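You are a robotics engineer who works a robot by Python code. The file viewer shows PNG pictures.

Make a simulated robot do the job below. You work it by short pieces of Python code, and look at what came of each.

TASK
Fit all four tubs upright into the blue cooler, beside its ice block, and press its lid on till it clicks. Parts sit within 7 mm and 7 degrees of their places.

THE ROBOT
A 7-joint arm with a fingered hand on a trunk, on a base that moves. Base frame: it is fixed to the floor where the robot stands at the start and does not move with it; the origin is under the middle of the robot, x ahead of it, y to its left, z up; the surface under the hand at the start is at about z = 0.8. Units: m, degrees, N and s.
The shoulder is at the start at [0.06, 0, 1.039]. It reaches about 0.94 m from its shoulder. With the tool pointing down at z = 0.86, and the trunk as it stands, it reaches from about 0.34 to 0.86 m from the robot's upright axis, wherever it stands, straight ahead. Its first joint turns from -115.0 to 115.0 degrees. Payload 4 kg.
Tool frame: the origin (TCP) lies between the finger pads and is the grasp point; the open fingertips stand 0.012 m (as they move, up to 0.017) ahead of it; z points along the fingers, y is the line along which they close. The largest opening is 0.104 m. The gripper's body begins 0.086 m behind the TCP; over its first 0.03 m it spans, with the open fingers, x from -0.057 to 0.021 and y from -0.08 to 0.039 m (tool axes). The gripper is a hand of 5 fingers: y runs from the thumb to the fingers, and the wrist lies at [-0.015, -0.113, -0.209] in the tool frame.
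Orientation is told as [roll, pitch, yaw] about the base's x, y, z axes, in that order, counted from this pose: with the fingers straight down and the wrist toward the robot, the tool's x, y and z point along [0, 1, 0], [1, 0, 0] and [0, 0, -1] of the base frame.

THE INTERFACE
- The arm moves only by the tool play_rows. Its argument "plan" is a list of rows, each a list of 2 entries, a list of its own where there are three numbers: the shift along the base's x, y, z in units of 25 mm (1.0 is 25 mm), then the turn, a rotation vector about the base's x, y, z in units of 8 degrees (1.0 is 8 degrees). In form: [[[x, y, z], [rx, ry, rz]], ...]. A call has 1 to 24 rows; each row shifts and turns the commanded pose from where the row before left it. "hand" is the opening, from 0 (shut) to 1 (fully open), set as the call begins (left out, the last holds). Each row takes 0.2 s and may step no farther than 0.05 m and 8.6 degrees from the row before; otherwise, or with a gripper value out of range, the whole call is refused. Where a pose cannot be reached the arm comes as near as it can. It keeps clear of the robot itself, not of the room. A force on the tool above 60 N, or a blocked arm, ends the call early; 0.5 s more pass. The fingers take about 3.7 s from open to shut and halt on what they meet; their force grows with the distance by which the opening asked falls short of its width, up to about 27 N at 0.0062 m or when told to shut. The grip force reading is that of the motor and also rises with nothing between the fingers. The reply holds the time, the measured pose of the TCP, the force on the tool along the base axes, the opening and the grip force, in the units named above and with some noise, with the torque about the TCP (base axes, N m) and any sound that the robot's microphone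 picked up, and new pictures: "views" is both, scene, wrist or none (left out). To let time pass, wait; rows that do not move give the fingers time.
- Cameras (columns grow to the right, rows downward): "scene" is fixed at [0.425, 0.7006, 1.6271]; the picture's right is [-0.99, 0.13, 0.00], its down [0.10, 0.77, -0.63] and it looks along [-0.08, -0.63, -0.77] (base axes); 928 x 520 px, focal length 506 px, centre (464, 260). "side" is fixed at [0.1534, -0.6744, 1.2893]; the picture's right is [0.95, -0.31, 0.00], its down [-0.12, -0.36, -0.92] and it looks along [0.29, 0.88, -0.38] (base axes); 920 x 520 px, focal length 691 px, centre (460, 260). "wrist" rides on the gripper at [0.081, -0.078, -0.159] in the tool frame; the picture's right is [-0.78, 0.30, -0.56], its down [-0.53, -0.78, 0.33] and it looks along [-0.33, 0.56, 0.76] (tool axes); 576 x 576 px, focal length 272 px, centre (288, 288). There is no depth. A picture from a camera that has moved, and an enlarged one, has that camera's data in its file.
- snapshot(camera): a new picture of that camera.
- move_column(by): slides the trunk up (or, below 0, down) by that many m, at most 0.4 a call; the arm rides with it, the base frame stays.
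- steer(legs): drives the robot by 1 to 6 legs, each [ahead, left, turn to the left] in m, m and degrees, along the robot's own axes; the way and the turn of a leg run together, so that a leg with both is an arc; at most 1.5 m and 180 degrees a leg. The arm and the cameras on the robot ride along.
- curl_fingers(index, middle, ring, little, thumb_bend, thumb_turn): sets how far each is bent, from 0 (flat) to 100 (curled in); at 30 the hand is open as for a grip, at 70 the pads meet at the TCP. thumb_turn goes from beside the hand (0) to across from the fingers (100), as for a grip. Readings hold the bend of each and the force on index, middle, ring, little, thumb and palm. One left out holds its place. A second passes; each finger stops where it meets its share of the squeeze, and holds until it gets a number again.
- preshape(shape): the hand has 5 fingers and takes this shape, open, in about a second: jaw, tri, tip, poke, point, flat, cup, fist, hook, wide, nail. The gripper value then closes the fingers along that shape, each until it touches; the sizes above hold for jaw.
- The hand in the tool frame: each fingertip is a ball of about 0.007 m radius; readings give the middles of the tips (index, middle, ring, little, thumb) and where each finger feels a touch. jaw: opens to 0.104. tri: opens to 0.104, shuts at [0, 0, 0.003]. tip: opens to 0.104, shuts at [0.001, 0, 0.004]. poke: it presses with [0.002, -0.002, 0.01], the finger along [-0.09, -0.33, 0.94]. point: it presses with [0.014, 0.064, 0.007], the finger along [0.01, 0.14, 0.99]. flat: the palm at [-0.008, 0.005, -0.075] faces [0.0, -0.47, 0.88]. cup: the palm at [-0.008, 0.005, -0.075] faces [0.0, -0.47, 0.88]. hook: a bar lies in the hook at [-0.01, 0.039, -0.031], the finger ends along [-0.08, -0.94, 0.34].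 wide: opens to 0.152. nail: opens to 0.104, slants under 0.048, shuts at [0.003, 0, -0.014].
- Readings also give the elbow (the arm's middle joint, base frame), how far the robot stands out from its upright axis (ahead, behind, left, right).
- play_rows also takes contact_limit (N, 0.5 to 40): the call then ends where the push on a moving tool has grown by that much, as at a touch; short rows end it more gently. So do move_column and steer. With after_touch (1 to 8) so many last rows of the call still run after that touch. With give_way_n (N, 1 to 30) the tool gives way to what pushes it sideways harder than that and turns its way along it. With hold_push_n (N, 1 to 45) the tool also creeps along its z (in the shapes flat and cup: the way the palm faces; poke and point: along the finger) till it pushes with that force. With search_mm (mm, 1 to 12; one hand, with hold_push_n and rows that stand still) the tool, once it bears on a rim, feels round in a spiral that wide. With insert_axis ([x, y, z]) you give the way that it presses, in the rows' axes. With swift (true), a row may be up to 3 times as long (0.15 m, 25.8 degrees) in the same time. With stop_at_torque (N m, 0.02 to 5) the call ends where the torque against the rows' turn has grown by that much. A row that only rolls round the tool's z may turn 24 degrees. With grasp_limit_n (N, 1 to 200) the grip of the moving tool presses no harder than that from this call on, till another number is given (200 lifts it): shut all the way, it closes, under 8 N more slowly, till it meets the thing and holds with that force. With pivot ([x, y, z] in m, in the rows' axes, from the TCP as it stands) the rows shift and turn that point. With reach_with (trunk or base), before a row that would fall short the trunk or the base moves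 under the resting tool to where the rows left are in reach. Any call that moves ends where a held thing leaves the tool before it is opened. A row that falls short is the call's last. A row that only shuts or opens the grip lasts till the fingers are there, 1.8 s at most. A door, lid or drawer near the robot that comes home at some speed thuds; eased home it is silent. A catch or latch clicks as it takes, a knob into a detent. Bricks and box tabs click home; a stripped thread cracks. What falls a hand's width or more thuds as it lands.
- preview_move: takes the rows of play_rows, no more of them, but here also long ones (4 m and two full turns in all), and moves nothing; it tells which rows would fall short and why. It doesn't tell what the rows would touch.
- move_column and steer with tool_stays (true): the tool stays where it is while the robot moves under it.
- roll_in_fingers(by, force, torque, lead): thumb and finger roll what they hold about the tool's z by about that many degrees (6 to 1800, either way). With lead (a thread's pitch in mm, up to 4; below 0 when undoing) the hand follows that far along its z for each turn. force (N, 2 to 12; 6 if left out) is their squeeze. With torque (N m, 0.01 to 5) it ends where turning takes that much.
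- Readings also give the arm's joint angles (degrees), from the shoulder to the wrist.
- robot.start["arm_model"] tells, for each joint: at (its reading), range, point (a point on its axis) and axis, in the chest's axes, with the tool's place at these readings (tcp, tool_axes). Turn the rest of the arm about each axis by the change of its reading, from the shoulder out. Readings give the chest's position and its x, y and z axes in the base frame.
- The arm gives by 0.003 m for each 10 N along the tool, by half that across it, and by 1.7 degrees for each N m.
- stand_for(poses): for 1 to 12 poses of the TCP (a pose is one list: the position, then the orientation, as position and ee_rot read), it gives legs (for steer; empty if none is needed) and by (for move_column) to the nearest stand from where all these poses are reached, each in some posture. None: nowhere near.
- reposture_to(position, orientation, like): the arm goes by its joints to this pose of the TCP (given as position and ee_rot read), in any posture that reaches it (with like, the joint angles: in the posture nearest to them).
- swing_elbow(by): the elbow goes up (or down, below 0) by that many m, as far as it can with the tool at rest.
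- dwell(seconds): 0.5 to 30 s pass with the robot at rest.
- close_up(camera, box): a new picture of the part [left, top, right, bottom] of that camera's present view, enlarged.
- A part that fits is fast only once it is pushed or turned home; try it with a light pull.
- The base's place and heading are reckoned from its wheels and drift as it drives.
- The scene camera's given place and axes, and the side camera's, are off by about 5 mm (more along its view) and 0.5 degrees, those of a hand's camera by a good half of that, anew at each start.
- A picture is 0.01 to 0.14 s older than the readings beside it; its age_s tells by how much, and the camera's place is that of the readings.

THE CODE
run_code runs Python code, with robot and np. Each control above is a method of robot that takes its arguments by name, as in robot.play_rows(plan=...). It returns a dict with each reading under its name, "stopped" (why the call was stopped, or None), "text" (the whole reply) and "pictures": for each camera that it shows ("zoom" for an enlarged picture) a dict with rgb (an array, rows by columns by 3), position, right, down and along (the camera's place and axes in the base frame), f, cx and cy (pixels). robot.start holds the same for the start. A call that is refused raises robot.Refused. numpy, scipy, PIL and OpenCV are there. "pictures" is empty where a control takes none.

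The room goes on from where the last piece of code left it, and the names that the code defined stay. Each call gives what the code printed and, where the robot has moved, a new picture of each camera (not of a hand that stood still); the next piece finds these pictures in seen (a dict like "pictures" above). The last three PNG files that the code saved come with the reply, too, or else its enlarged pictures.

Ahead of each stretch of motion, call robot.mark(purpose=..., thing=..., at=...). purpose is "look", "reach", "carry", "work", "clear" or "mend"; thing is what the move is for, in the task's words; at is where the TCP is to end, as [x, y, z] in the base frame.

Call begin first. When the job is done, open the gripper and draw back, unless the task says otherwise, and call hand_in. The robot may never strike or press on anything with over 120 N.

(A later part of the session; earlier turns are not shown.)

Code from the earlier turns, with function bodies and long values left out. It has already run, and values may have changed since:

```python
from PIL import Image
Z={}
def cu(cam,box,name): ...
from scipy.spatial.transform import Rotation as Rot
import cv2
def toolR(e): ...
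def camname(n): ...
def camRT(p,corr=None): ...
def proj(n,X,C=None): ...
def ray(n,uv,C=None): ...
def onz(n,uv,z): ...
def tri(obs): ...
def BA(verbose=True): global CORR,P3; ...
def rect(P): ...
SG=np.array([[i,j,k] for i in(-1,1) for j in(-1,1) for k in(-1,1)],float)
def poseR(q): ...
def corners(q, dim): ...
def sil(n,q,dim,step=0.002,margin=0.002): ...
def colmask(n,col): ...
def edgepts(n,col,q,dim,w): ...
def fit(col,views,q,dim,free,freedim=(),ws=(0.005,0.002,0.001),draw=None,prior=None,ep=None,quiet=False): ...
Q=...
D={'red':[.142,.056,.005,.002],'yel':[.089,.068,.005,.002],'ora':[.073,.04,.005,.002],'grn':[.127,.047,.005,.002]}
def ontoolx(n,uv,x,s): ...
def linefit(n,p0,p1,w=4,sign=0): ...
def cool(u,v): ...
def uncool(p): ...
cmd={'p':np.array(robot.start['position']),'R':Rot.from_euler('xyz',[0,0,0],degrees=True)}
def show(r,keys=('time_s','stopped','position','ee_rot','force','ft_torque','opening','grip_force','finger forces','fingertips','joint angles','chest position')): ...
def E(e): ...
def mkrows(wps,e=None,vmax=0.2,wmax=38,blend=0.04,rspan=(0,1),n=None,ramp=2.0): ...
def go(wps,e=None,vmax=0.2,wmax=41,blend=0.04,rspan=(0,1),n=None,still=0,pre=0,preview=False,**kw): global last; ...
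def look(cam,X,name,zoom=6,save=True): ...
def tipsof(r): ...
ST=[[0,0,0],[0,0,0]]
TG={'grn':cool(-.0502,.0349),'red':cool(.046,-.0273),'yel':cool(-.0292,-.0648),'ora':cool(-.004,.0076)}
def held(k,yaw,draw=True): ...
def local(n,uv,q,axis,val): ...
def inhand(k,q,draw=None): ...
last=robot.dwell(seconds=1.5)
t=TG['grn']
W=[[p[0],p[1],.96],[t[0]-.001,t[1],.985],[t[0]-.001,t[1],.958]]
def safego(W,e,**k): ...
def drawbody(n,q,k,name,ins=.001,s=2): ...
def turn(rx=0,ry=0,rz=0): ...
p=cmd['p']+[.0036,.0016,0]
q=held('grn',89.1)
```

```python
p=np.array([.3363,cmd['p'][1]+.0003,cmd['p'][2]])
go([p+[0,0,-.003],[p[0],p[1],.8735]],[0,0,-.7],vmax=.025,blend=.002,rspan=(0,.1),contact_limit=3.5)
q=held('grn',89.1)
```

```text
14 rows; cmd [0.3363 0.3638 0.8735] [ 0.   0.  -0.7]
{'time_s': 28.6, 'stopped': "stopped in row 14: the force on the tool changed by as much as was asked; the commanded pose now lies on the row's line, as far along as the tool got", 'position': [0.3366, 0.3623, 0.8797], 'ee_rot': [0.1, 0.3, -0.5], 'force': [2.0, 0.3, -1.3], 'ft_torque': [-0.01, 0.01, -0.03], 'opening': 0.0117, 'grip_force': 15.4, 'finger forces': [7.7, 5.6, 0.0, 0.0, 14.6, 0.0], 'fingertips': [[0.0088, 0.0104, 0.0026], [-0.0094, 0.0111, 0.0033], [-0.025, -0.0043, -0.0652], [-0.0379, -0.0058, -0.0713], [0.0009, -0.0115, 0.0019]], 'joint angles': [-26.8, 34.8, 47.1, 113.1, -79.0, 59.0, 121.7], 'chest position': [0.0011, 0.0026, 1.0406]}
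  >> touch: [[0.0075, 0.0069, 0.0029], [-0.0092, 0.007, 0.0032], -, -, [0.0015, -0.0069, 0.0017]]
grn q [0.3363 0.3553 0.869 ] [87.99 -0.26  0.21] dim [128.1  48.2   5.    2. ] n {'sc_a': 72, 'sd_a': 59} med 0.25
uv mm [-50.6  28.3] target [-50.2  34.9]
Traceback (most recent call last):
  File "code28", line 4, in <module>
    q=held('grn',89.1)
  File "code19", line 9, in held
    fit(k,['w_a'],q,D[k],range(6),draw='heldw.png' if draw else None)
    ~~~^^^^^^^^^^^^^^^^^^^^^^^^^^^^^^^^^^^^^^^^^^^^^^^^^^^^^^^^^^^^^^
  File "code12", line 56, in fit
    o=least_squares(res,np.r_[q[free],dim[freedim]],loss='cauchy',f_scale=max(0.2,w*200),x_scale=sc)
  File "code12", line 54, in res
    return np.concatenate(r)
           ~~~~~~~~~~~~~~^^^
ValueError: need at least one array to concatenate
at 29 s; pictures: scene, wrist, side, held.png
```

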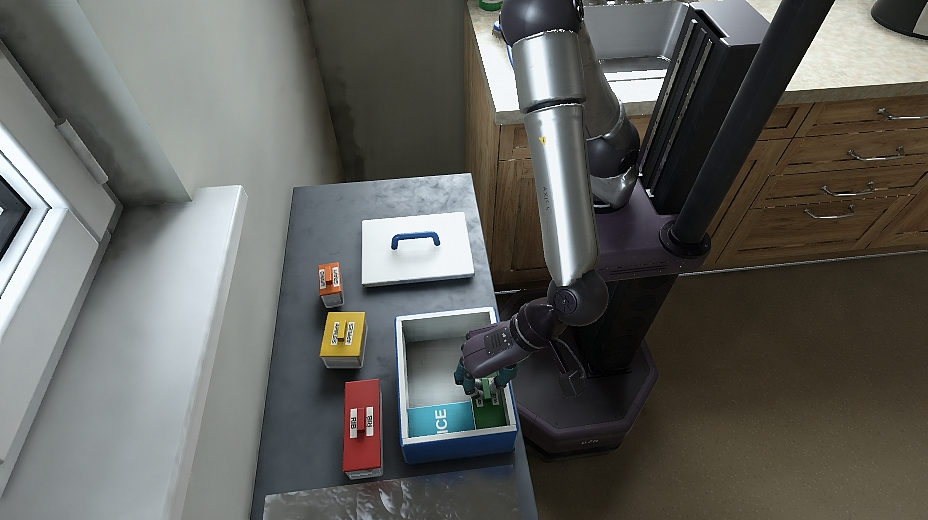

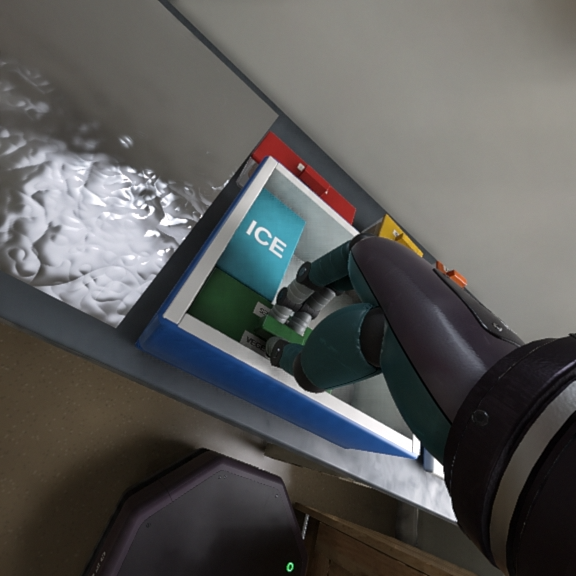

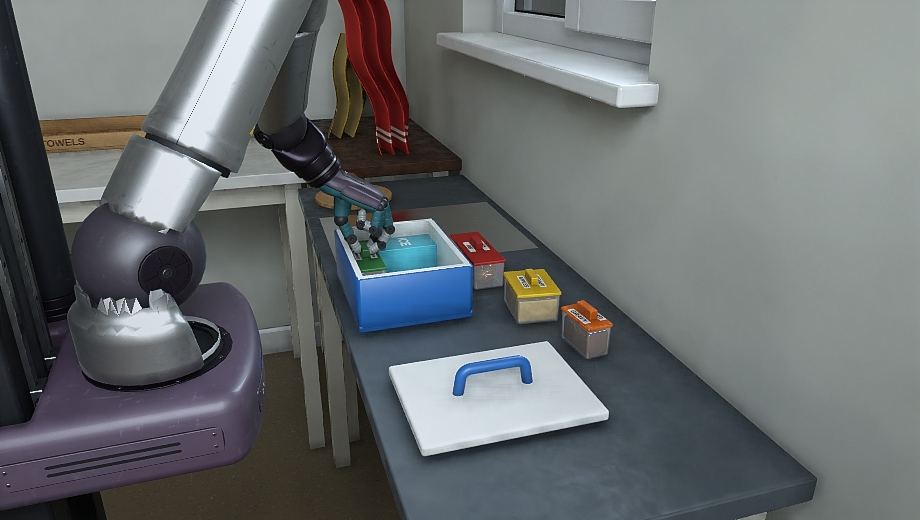

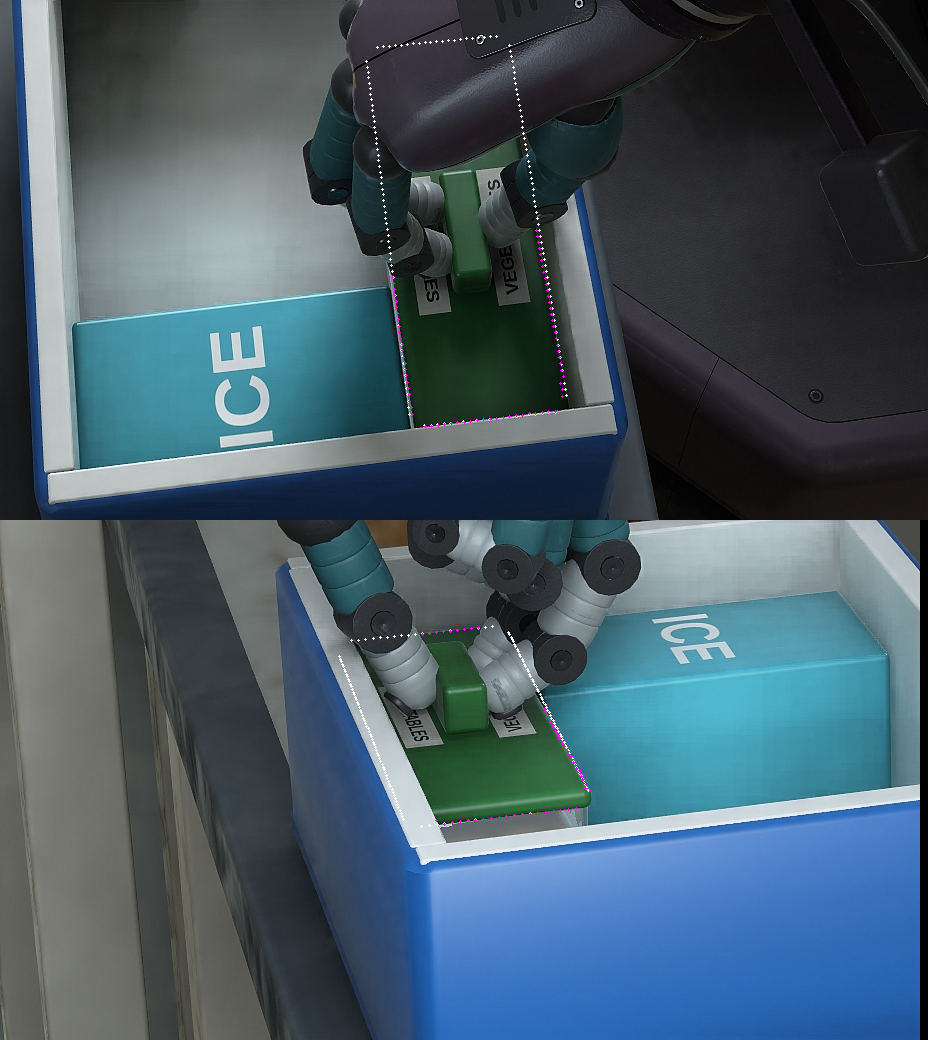

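```python
def ep_in(n,col,q,dim,w):
    o=edgepts(n,col,q,dim,w)
    if q[2]>.895: return o
    k=[]
    for e in o:
        u=uncool(onz(n,e[3],.8887))
        if abs(u[0])<.0742 and abs(u[1])<.0985: k.append(e)
    return k
def held(k,yaw,draw=True,X=None,new=True):
    X=np.array(last['position'])-[0,0,.0125] if X is None else np.array(X)
    if new: look('scene',X-[0,0,.015],'sc_a',4.5,False);look('side',X-[0,0,.02],'sd_a',6,False)
    q,_=fit(k,['sc_a','sd_a'],list(X)+[yaw,0,0],D[k],range(4),ws=(.007,.004),quiet=True,ep=ep_in)
    q,_=fit(k,['sc_a','sd_a'],q,D[k],range(6),ws=(.004,.002,.001),draw='held.png' if draw else None,ep=ep_in,prior=[.003,.003,.003,3,2,2])
    print('uv mm',(uncool(q)*1000).round(1),'target',(uncool(TG[k])*1000).round(1))
    return q
q=held('grn',88.3,new=False)
a=onz('sd_a',(443,743-520),q[2]+.0006);b=onz('sc_a',(497,306),q[2]+.0006);print(a,b,(a+b)/2)
print(last['text'])
```

```text
grn q [0.337  0.3648 0.865 ] [ 8.952e+01 -7.000e-02 -7.000e-02] dim [128.1  48.2   5.    2. ] n {'sc_a': 52, 'sd_a': 61} med 0.07
uv mm [-50.1  37.8] target [-50.2  34.9]
[0.32964365 0.34353295 0.86563624] [0.33015176 0.38433334 0.86563624] [0.32989771 0.36393314 0.86563624]
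time_s: 28.6
position: [0.3366, 0.3623, 0.8797]
ee_rot: [0.1, 0.3, -0.5]
force: [2.0, 0.3, -1.3]
ft_torque: [-0.01, 0.01, -0.03]
opening: 0.0117
grip_force: 15.4
shape: tri
bend: [68.0, 68.0, 100.0, 100.0, 66.0, 100.0]
finger forces: [7.7, 5.6, 0.0, 0.0, 14.6, 0.0]
fingertips: [[0.0088, 0.0104, 0.0026], [-0.0094, 0.0111, 0.0033], [-0.025, -0.0043, -0.0652], [-0.0379, -0.0058, -0.0713], [0.0009, -0.0115, 0.0019]]
touch: [[0.0075, 0.0069, 0.0029], [-0.0092, 0.007, 0.0032], -, -, [0.0015, -0.0069, 0.0017]]
joint angles: [-26.8, 34.8, 47.1, 113.1, -79.0, 59.0, 121.7]
elbow: [0.2379, 0.09, 1.3317]
joints allow a turn about the tool's z of: [150.0, -60.0]
trunk travel left (down, up): [-0.62, 0.37]
robot x, y, heading: [0.0021, -0.0003, 0.3]
stands out: [0.39, 0.276, 0.404, 0.276]
chest position: [0.0011, 0.0026, 1.0406]
chest axes: [[1.0, 0.0, -0.0012], [0.0, 1.0, -0.0017], [0.0012, 0.0017, 1.0]]
stopped in row 14: the force on the tool changed by as much as was asked; the commanded pose now lies on the row's line, as far along as the tool got
at 29 s; pictures: held.png
```

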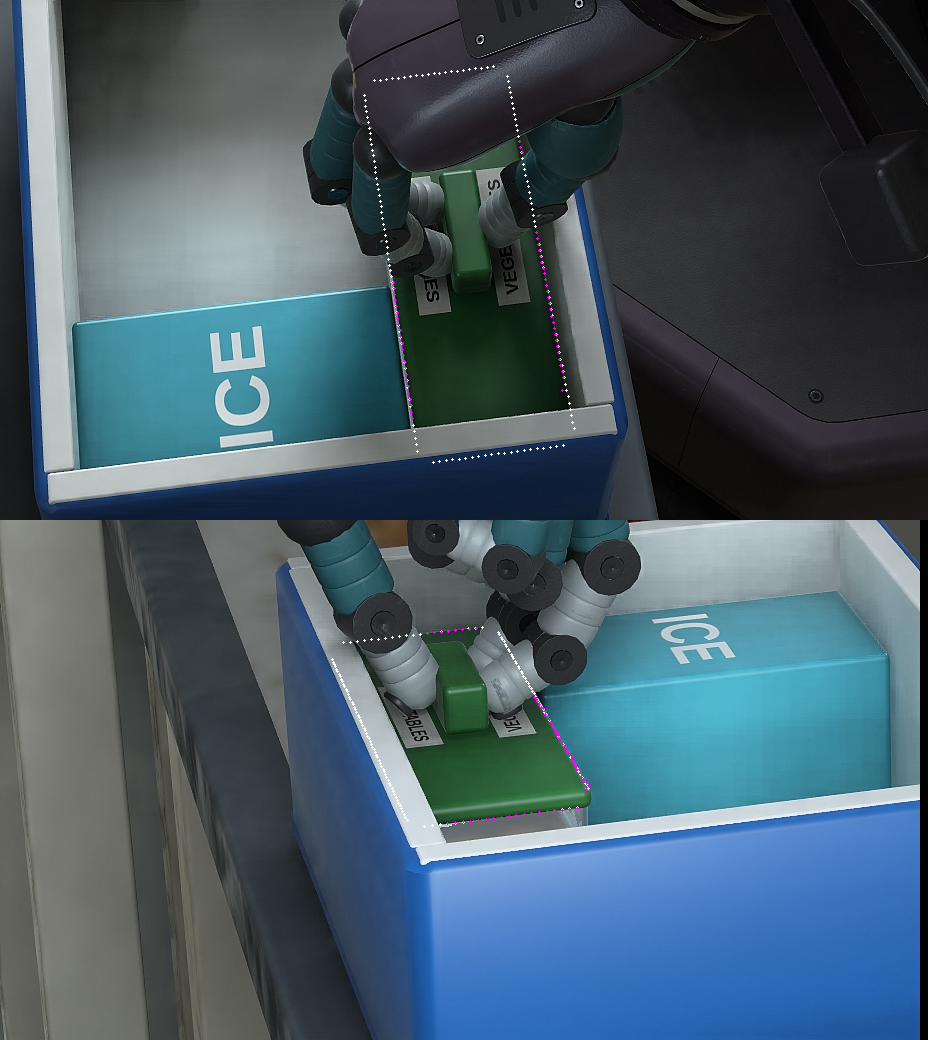

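```python
robot.mark(purpose='clear',thing='green tub',at=[.340,.362,.93])
last=robot.curl_fingers(index=61,middle=61);show(last)
look('scene',[.337,.362,.865],'sc_b',5);look('side',[.337,.362,.865],'sd_b',6)
```

```text
{'time_s': 29.7, 'stopped': None, 'position': [0.3362, 0.3623, 0.8789], 'ee_rot': [0.1, 0.3, -0.5], 'force': [3.0, 1.1, 3.1], 'ft_torque': [0.01, 0.17, -0.01], 'opening': 0.0145, 'grip_force': 4.6, 'finger forces': [0.0, 0.0, 0.1, 0.1, 8.4, 0.1], 'fingertips': [[0.0086, 0.0188, 0.0035], [-0.0077, 0.0199, 0.0016], [-0.025, -0.0043, -0.0652], [-0.0368, -0.006, -0.0705], [0.0008, -0.0092, 0.0015]], 'joint angles': [-26.8, 34.7, 47.1, 113.2, -78.9, 59.0, 121.8], 'chest position': [0.0017, 0.0019, 1.0401]}
  >> touch: [-, -, -, -, [0.0006, -0.0168, -0.0057]]
at 30 s; pictures: scene, wrist, side, sc_b.png, sd_b.png
```

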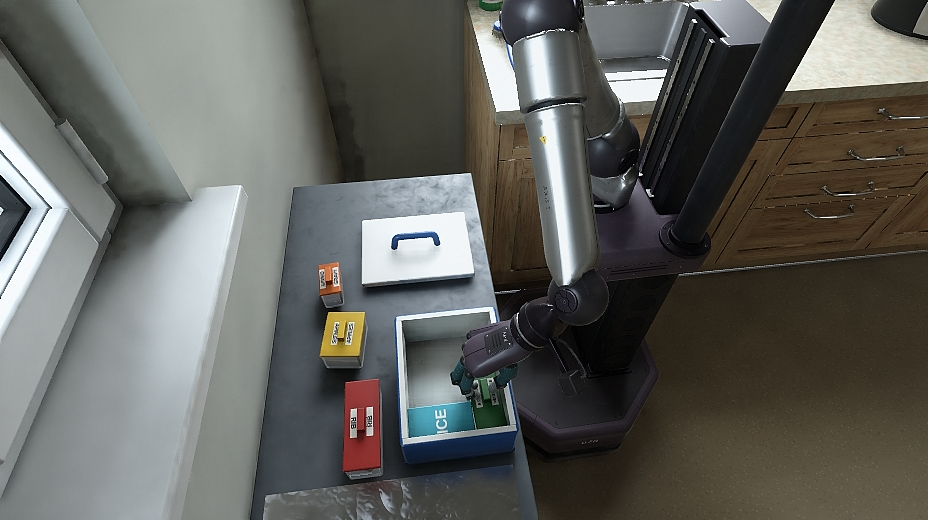

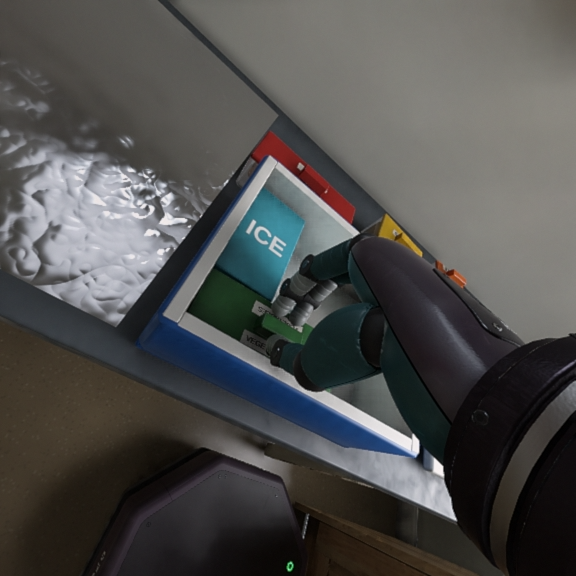

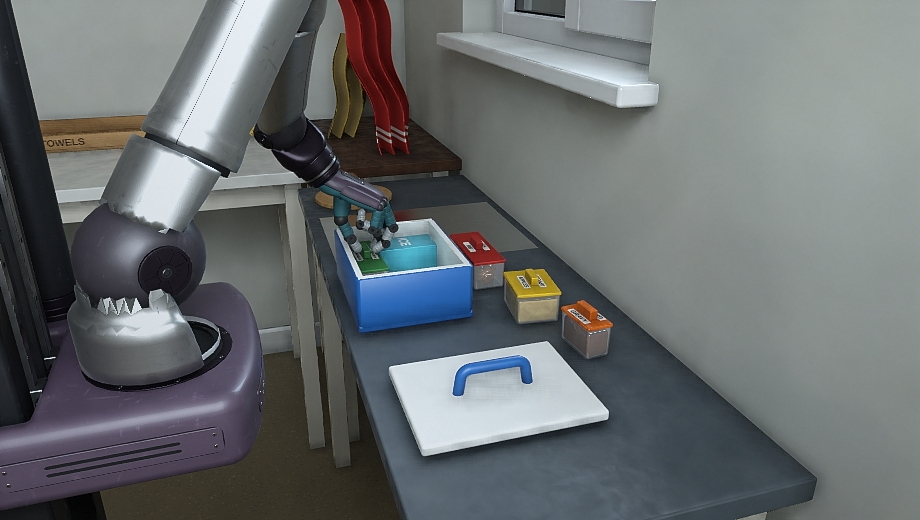

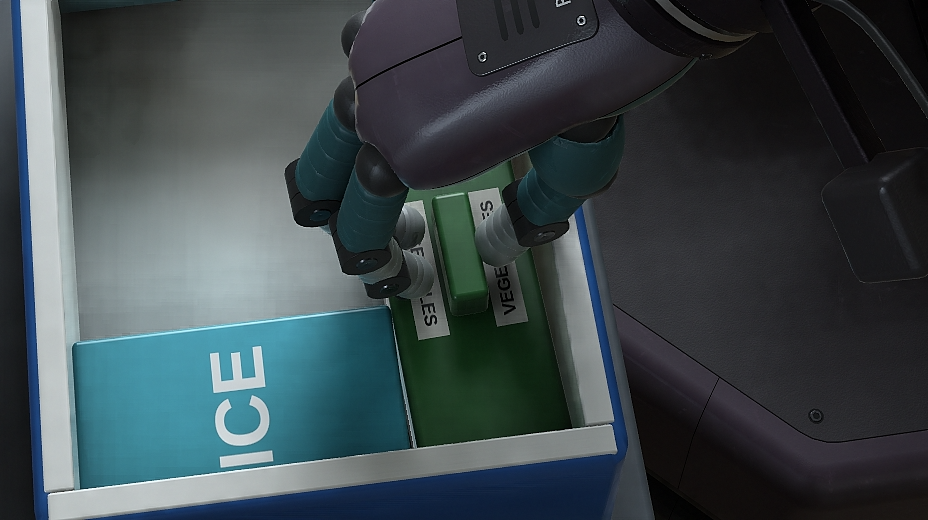

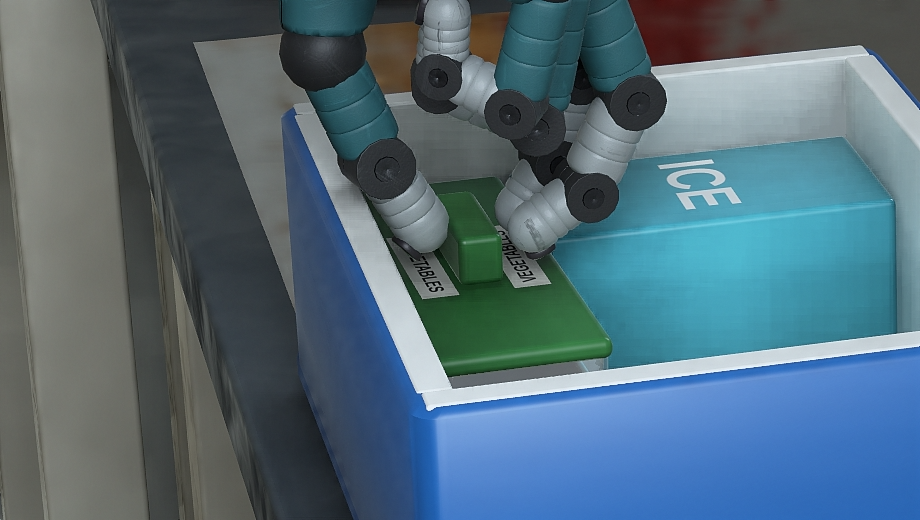

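```python
cmd['p']=np.array([.3363,.3638,.8785]);cmd['R']=E([0,0,-.7])
g=np.array([Q['red'][0],Q['red'][1],0.8612])
robot.mark(purpose='reach',thing='red tub',at=g.tolist())
p=cmd['p'].copy()
safego([[p[0]+.002,p[1],.94],[g[0],g[1],.94],g+[0,0,.004]],[0,0,-1.1],blend=.045,hand=0.22)
look('scene',g+[-.01,0,.01],'sc_b',5);look('side',g+[0,0,.0],'sd_b',6)
qg=held('grn',90,X=[.337,.362,.8645])
```

```text
10 rows; cmd [0.535  0.3768 0.8652] [ 0.   0.  -1.1]
{'time_s': 32.3, 'stopped': None, 'position': [0.5344, 0.3748, 0.8655], 'ee_rot': [-0.2, -0.1, -1.1], 'force': [1.1, -0.2, 0.1], 'ft_torque': [-0.01, 0.01, 0.04], 'opening': 0.0205, 'grip_force': 0.0, 'finger forces': [0.0, 0.1, 0.0, 0.0, 0.1, 0.1], 'fingertips': [[0.0088, 0.0186, 0.0039], [-0.0093, 0.018, 0.0034], [-0.0256, -0.0074, -0.0557], [-0.0357, -0.0082, -0.0622], [0.0004, -0.0193, 0.0024]], 'joint angles': [-18.7, 49.8, 40.3, 86.5, -81.6, 52.8, 97.1], 'chest position': [0.001, 0.0019, 1.0393]}
grn q [0.3382 0.3626 0.864 ] [91.58  0.19 -0.3 ] dim [128.1  48.2   5.    2. ] n {'sc_a': 135, 'sd_a': 97} med 0.11
uv mm [-48.8  35.6] target [-50.2  34.9]
at 32 s; pictures: scene, wrist, side, sc_b.png, sd_b.png, held.png
```

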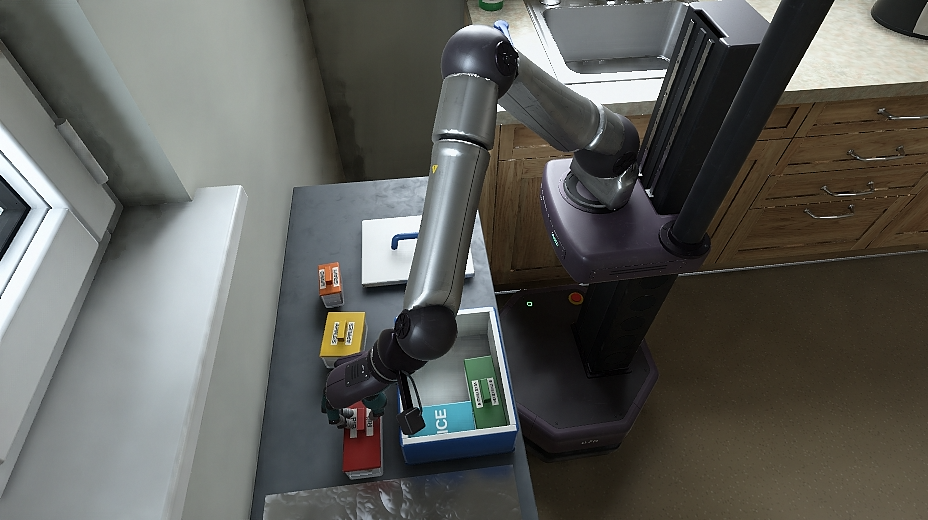

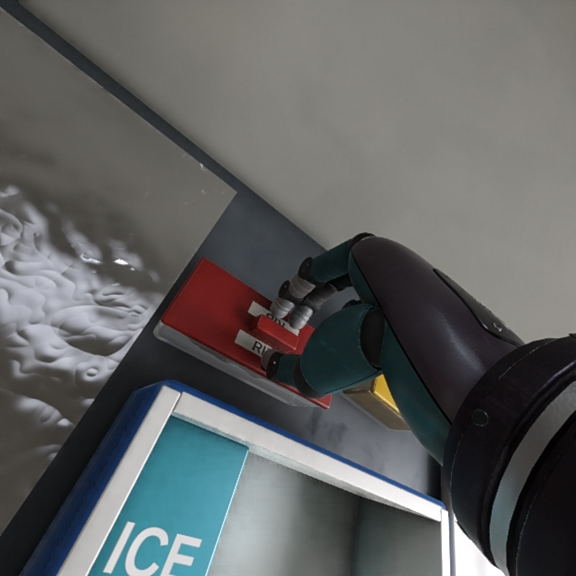

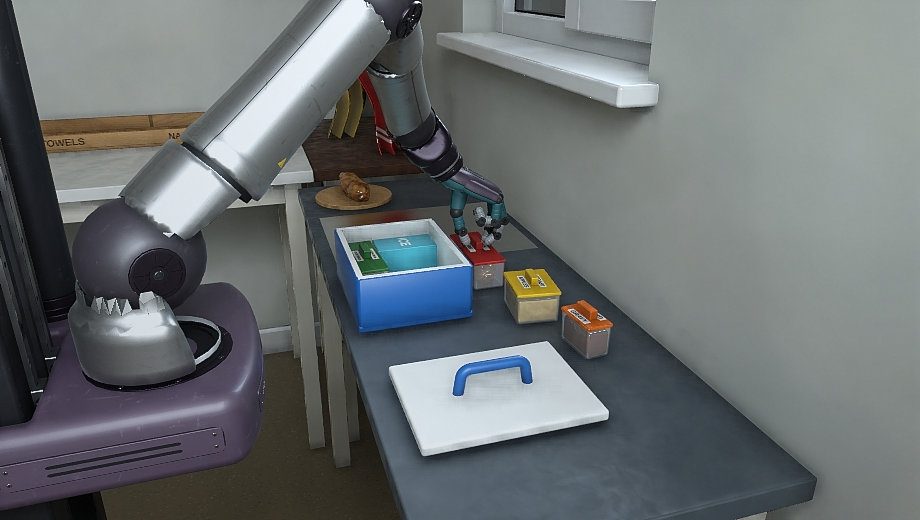

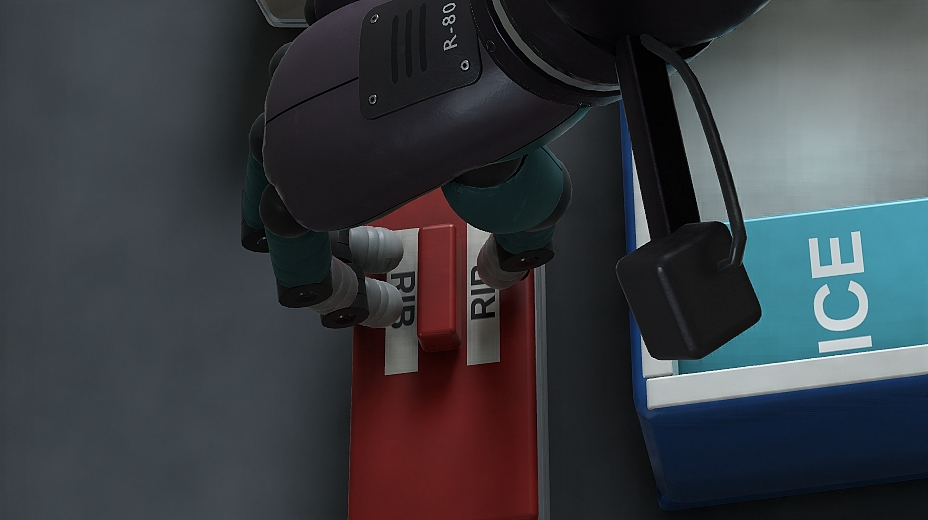

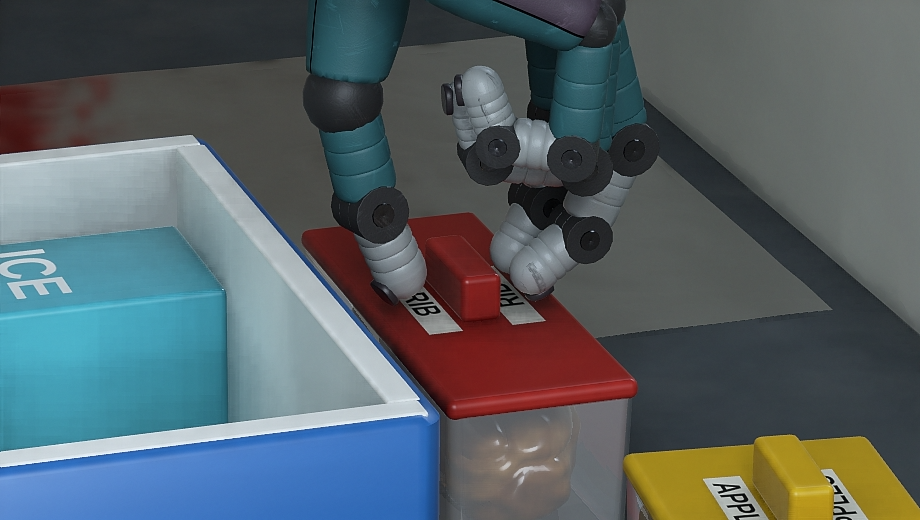

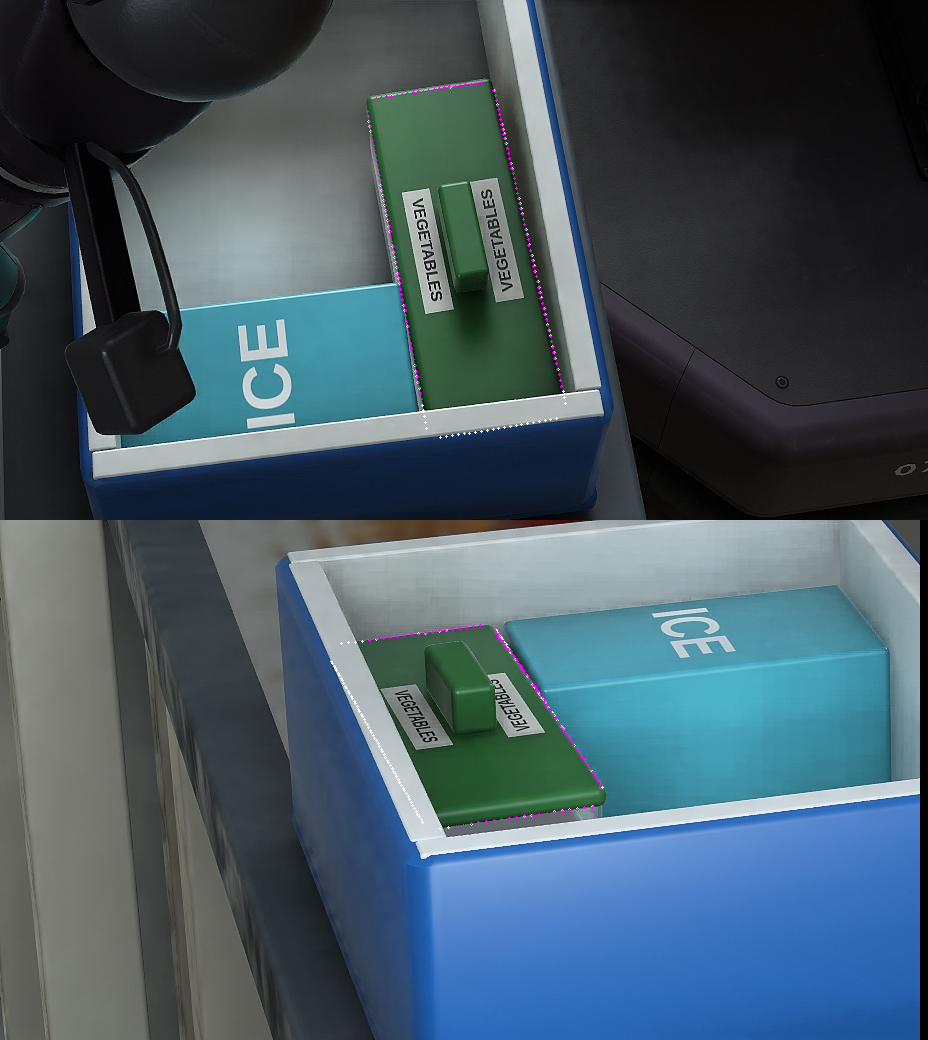

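```python
X,e=tri([('sd_b',(401,274)),('sc_b',(498,265))]);T=tipsof(last);print(X,e,T[4],X-T[4])
d=np.array([Q['red'][0]-(X[0]+.019),Q['red'][1]-X[1]-.0003,.8495+.0093-X[2]]);print(d)
assert np.abs(d).max()<.007
go([cmd['p']+d],vmax=.03,hand=0.17)
last=robot.play_rows(plan=[ST],hand=0.0,grasp_limit_n=18);show(last)
q=held('red',88.9,X=Q['red'][:3])
```

```text
[0.51584417 0.37432958 0.86160543] [np.float64(0.00045082726547417324), np.float64(0.00045082726547416576)] [0.51511529 0.37556198 0.86306494] [ 0.00072887 -0.00123239 -0.00145951]
[ 0.00016753  0.0021527  -0.00280543]
1 rows; cmd [0.5352 0.3789 0.8624] [ 0.   0.  -1.1]
{'time_s': 33.1, 'stopped': None, 'position': [0.5344, 0.3742, 0.8628], 'ee_rot': [-0.2, 0.0, -1.1], 'force': [-1.2, 0.5, 0.1], 'ft_torque': [0.0, 0.02, 0.02], 'opening': 0.0167, 'grip_force': 6.2, 'finger forces': [2.6, 2.0, 0.0, 0.0, 5.2, 0.0], 'fingertips': [[0.0078, 0.0128, 0.003], [-0.0098, 0.0134, 0.0013], [-0.0243, -0.0066, -0.0589], [-0.0358, -0.0084, -0.0642], [0.0008, -0.0109, 0.0012]], 'joint angles': [-19.1, 50.2, 40.1, 86.3, -81.8, 52.8, 97.4], 'chest position': [0.0009, 0.0019, 1.0393]}
  >> touch: [[0.0083, 0.0069, 0.003], [-0.0088, 0.0073, 0.0026], -, -, [0.0005, -0.0061, 0.0005]]
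{'time_s': 34.0, 'stopped': None, 'position': [0.5349, 0.3743, 0.863], 'ee_rot': [-0.1, -0.2, -1.0], 'force': [-1.5, 1.1, 0.9], 'ft_torque': [0.01, 0.02, -0.01], 'opening': 0.0129, 'grip_force': 18.3, 'finger forces': [7.3, 6.0, 0.0, 0.0, 14.2, 0.0], 'fingertips': [[0.0081, 0.0112, 0.003], [-0.0089, 0.0119, 0.0028], [-0.0247, -0.0058, -0.0636], [-0.037, -0.0057, -0.0691], [0.001, -0.0104, 0.0019]], 'joint angles': [-19.1, 50.2, 40.1, 86.2, -81.8, 52.8, 97.3], 'chest position': [0.0008, 0.0019, 1.0393]}
  >> touch: [[0.0082, 0.0071, 0.0041], [-0.0094, 0.0063, 0.0027], -, -, [0.0015, -0.0047, 0.002]]
Traceback (most recent call last):
  File "code32", line 7, in <module>
    q=held('red',88.9,X=Q['red'][:3])
  File "code29", line 13, in held
    q,_=fit(k,['sc_a','sd_a'],list(X)+[yaw,0,0],D[k],range(4),ws=(.007,.004),quiet=True,ep=ep_in)
        ~~~^^^^^^^^^^^^^^^^^^^^^^^^^^^^^^^^^^^^^^^^^^^^^^^^^^^^^^^^^^^^^^^^^^^^^^^^^^^^^^^^^^^^^^
  File "code12", line 56, in fit
    o=least_squares(res,np.r_[q[free],dim[freedim]],loss='cauchy',f_scale=max(0.2,w*200),x_scale=sc)
  File "code12", line 54, in res
    return np.concatenate(r)
           ~~~~~~~~~~~~~~^^^
ValueError: need at least one array to concatenate
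at 34 s; pictures: scene, wrist, side, 137_zoom.png, 138_zoom.png
```

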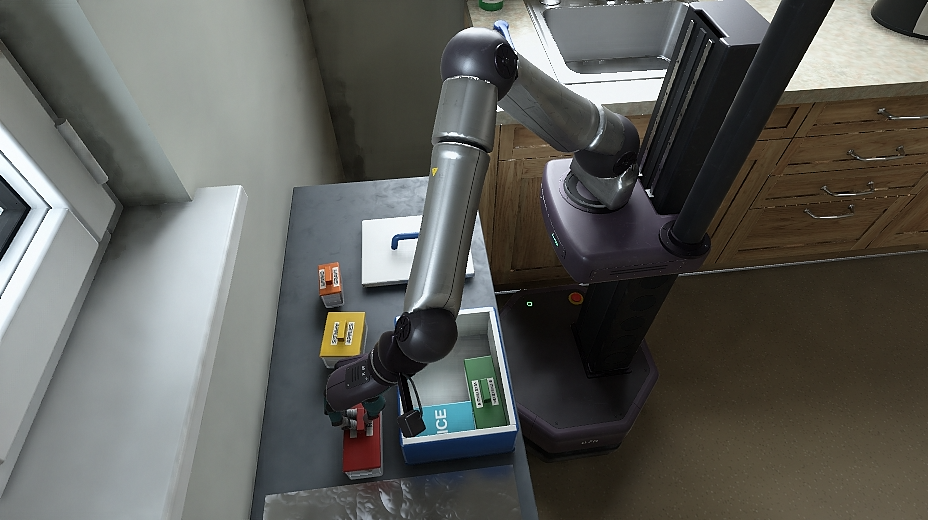

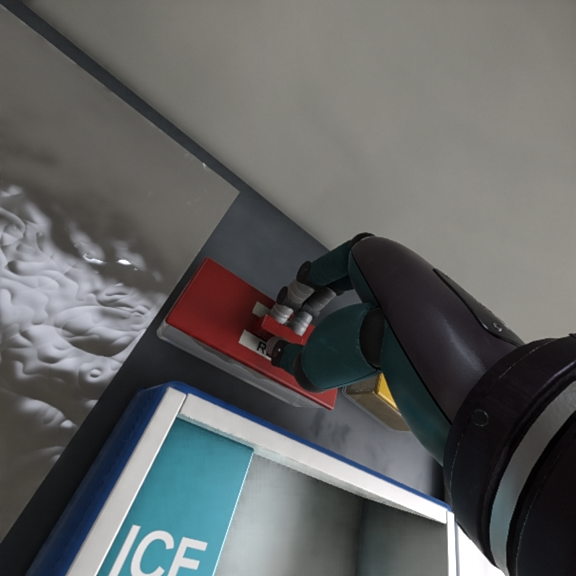

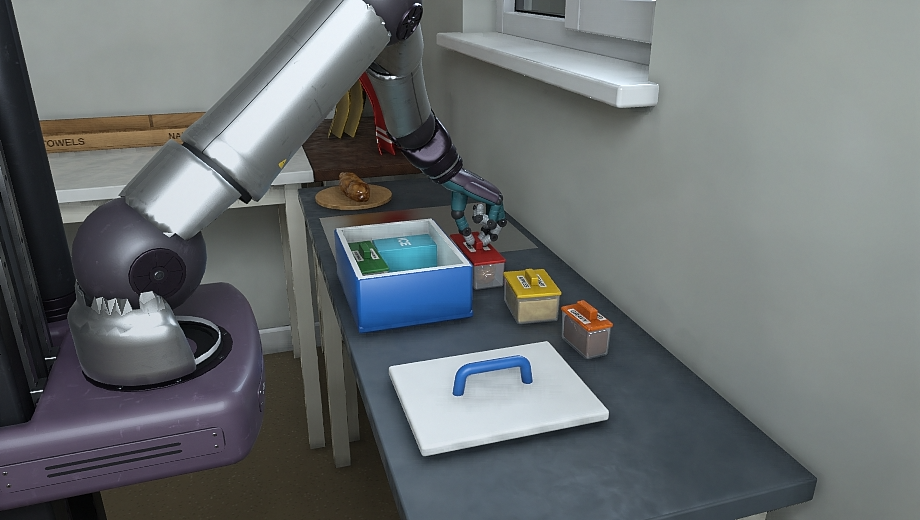

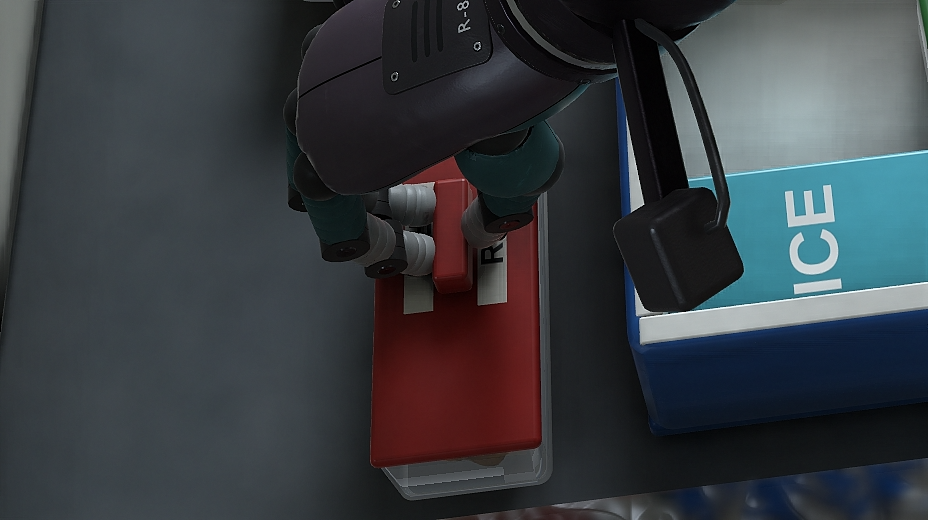

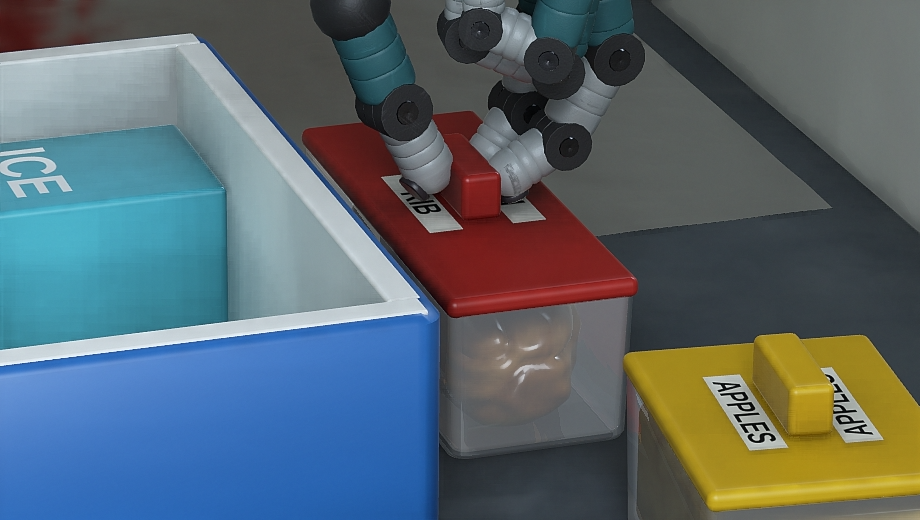

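```python
t=cool(.012,-.0273)+[0,-.001]
robot.mark(purpose='carry',thing='red tub',at=[*cool(.038,-.0293),0.878])
p=cmd['p'].copy()
safego([[p[0],p[1],.978],[t[0],t[1],.982],[t[0],t[1],.959]],[0,0,-.8],blend=.05,vmax=.12)
q=held('red',89.1)
```

```text
14 rows; cmd [0.3981 0.2978 0.959 ] [ 0.   0.  -0.8]
{'time_s': 37.3, 'stopped': None, 'position': [0.397, 0.2951, 0.9594], 'ee_rot': [-0.2, -0.1, -1.1], 'force': [-0.7, 0.2, -2.4], 'ft_torque': [0.0, 0.01, 0.01], 'opening': 0.0124, 'grip_force': 18.1, 'finger forces': [7.4, 6.1, 0.0, 0.1, 13.4, 0.1], 'fingertips': [[0.0084, 0.0126, 0.0033], [-0.0089, 0.0119, 0.0028], [-0.0255, -0.0049, -0.0648], [-0.037, -0.0057, -0.0691], [0.001, -0.0104, 0.0019]], 'joint angles': [-7.2, 19.9, 52.2, 113.9, -65.8, 51.3, 98.9], 'chest position': [0.0005, 0.0016, 1.0398]}
  >> touch: [[0.0083, 0.0073, 0.0032], [-0.009, 0.007, 0.003], -, -, [0.001, -0.0052, 0.0026]]
red q [0.3981 0.2966 0.9454] [88.73 -0.33  0.88] dim [143.1  56.    5.    2. ] n {'sc_a': 98, 'sd_a': 151} med 0.1
uv mm [ 12.1 -29.6] target [ 46.  -27.3]
at 37 s; pictures: scene, wrist, side, held.png
```

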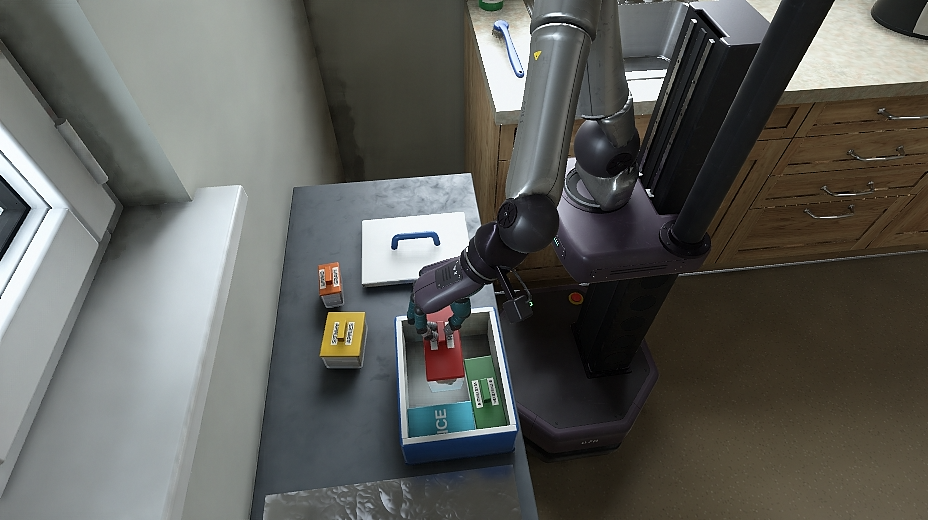

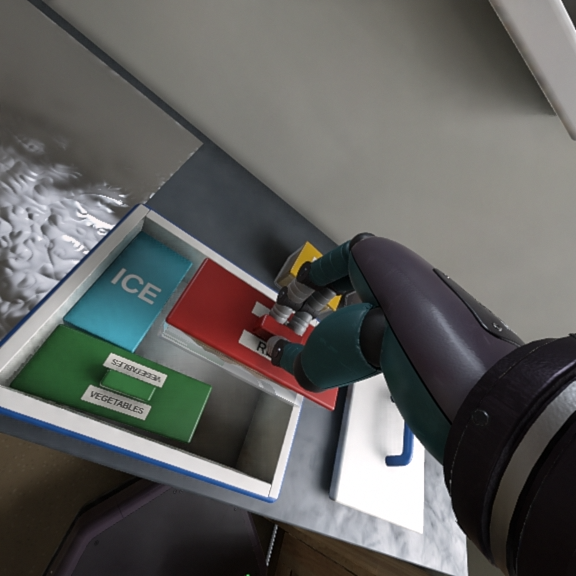

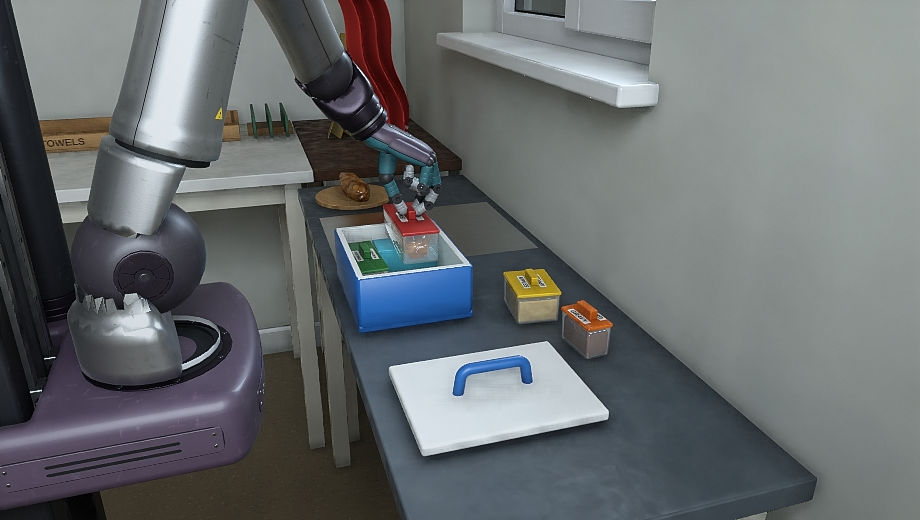

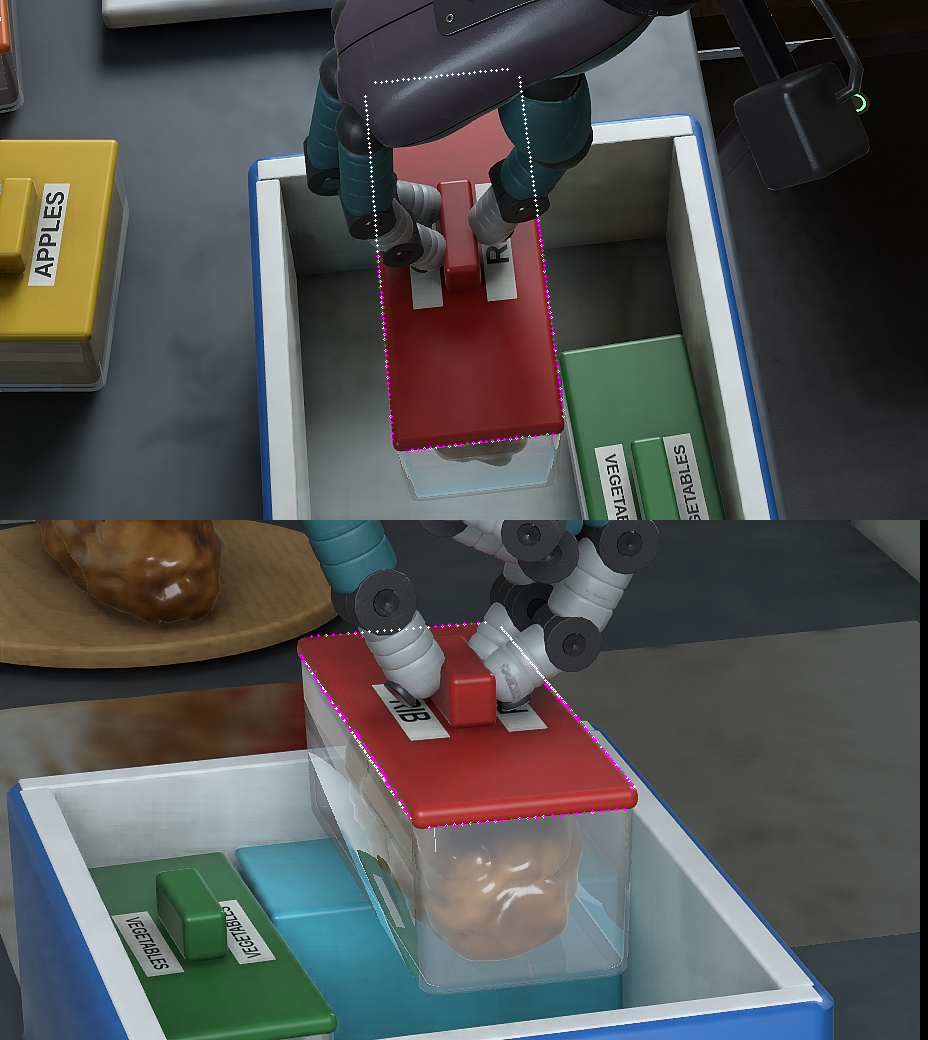

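```python
p=cmd['p']+[-.0005,.0030,0]
go([p+[0,0,-.004],p+[-.001,0,-.026]],turn(0.2,0,.2),vmax=.025,blend=.003,rspan=(0,.25),contact_limit=4)
q=held('red',89.1)
```

```text
8 rows; cmd [0.3966 0.3008 0.933 ] [ 0.2  0.  -0.6]
{'time_s': 39.3, 'stopped': None, 'position': [0.3961, 0.2987, 0.9331], 'ee_rot': [0.2, -0.2, -0.5], 'force': [0.8, -0.9, -2.9], 'ft_torque': [-0.05, 0.0, -0.01], 'opening': 0.0124, 'grip_force': 18.3, 'finger forces': [7.4, 6.1, 0.0, 0.1, 13.5, 0.0], 'fingertips': [[0.0084, 0.0126, 0.0033], [-0.0089, 0.0119, 0.0028], [-0.0255, -0.0049, -0.0648], [-0.037, -0.0057, -0.0691], [0.001, -0.0104, 0.0019]], 'joint angles': [-8.8, 23.6, 51.1, 115.6, -72.0, 50.5, 104.9], 'chest position': [0.0026, 0.0022, 1.0405]}
  >> touch: [[0.0079, 0.0068, 0.0034], [-0.0097, 0.0071, 0.003], -, -, [0.0006, -0.0048, 0.0022]]
red q [0.3965 0.3    0.9199] [89.16  0.64  1.14] dim [143.1  56.    5.    2. ] n {'sc_a': 98, 'sd_a': 138} med 0.12
uv mm [ 10.4 -26.1] target [ 46.  -27.3]
at 39 s; pictures: scene, wrist, side, held.png
```

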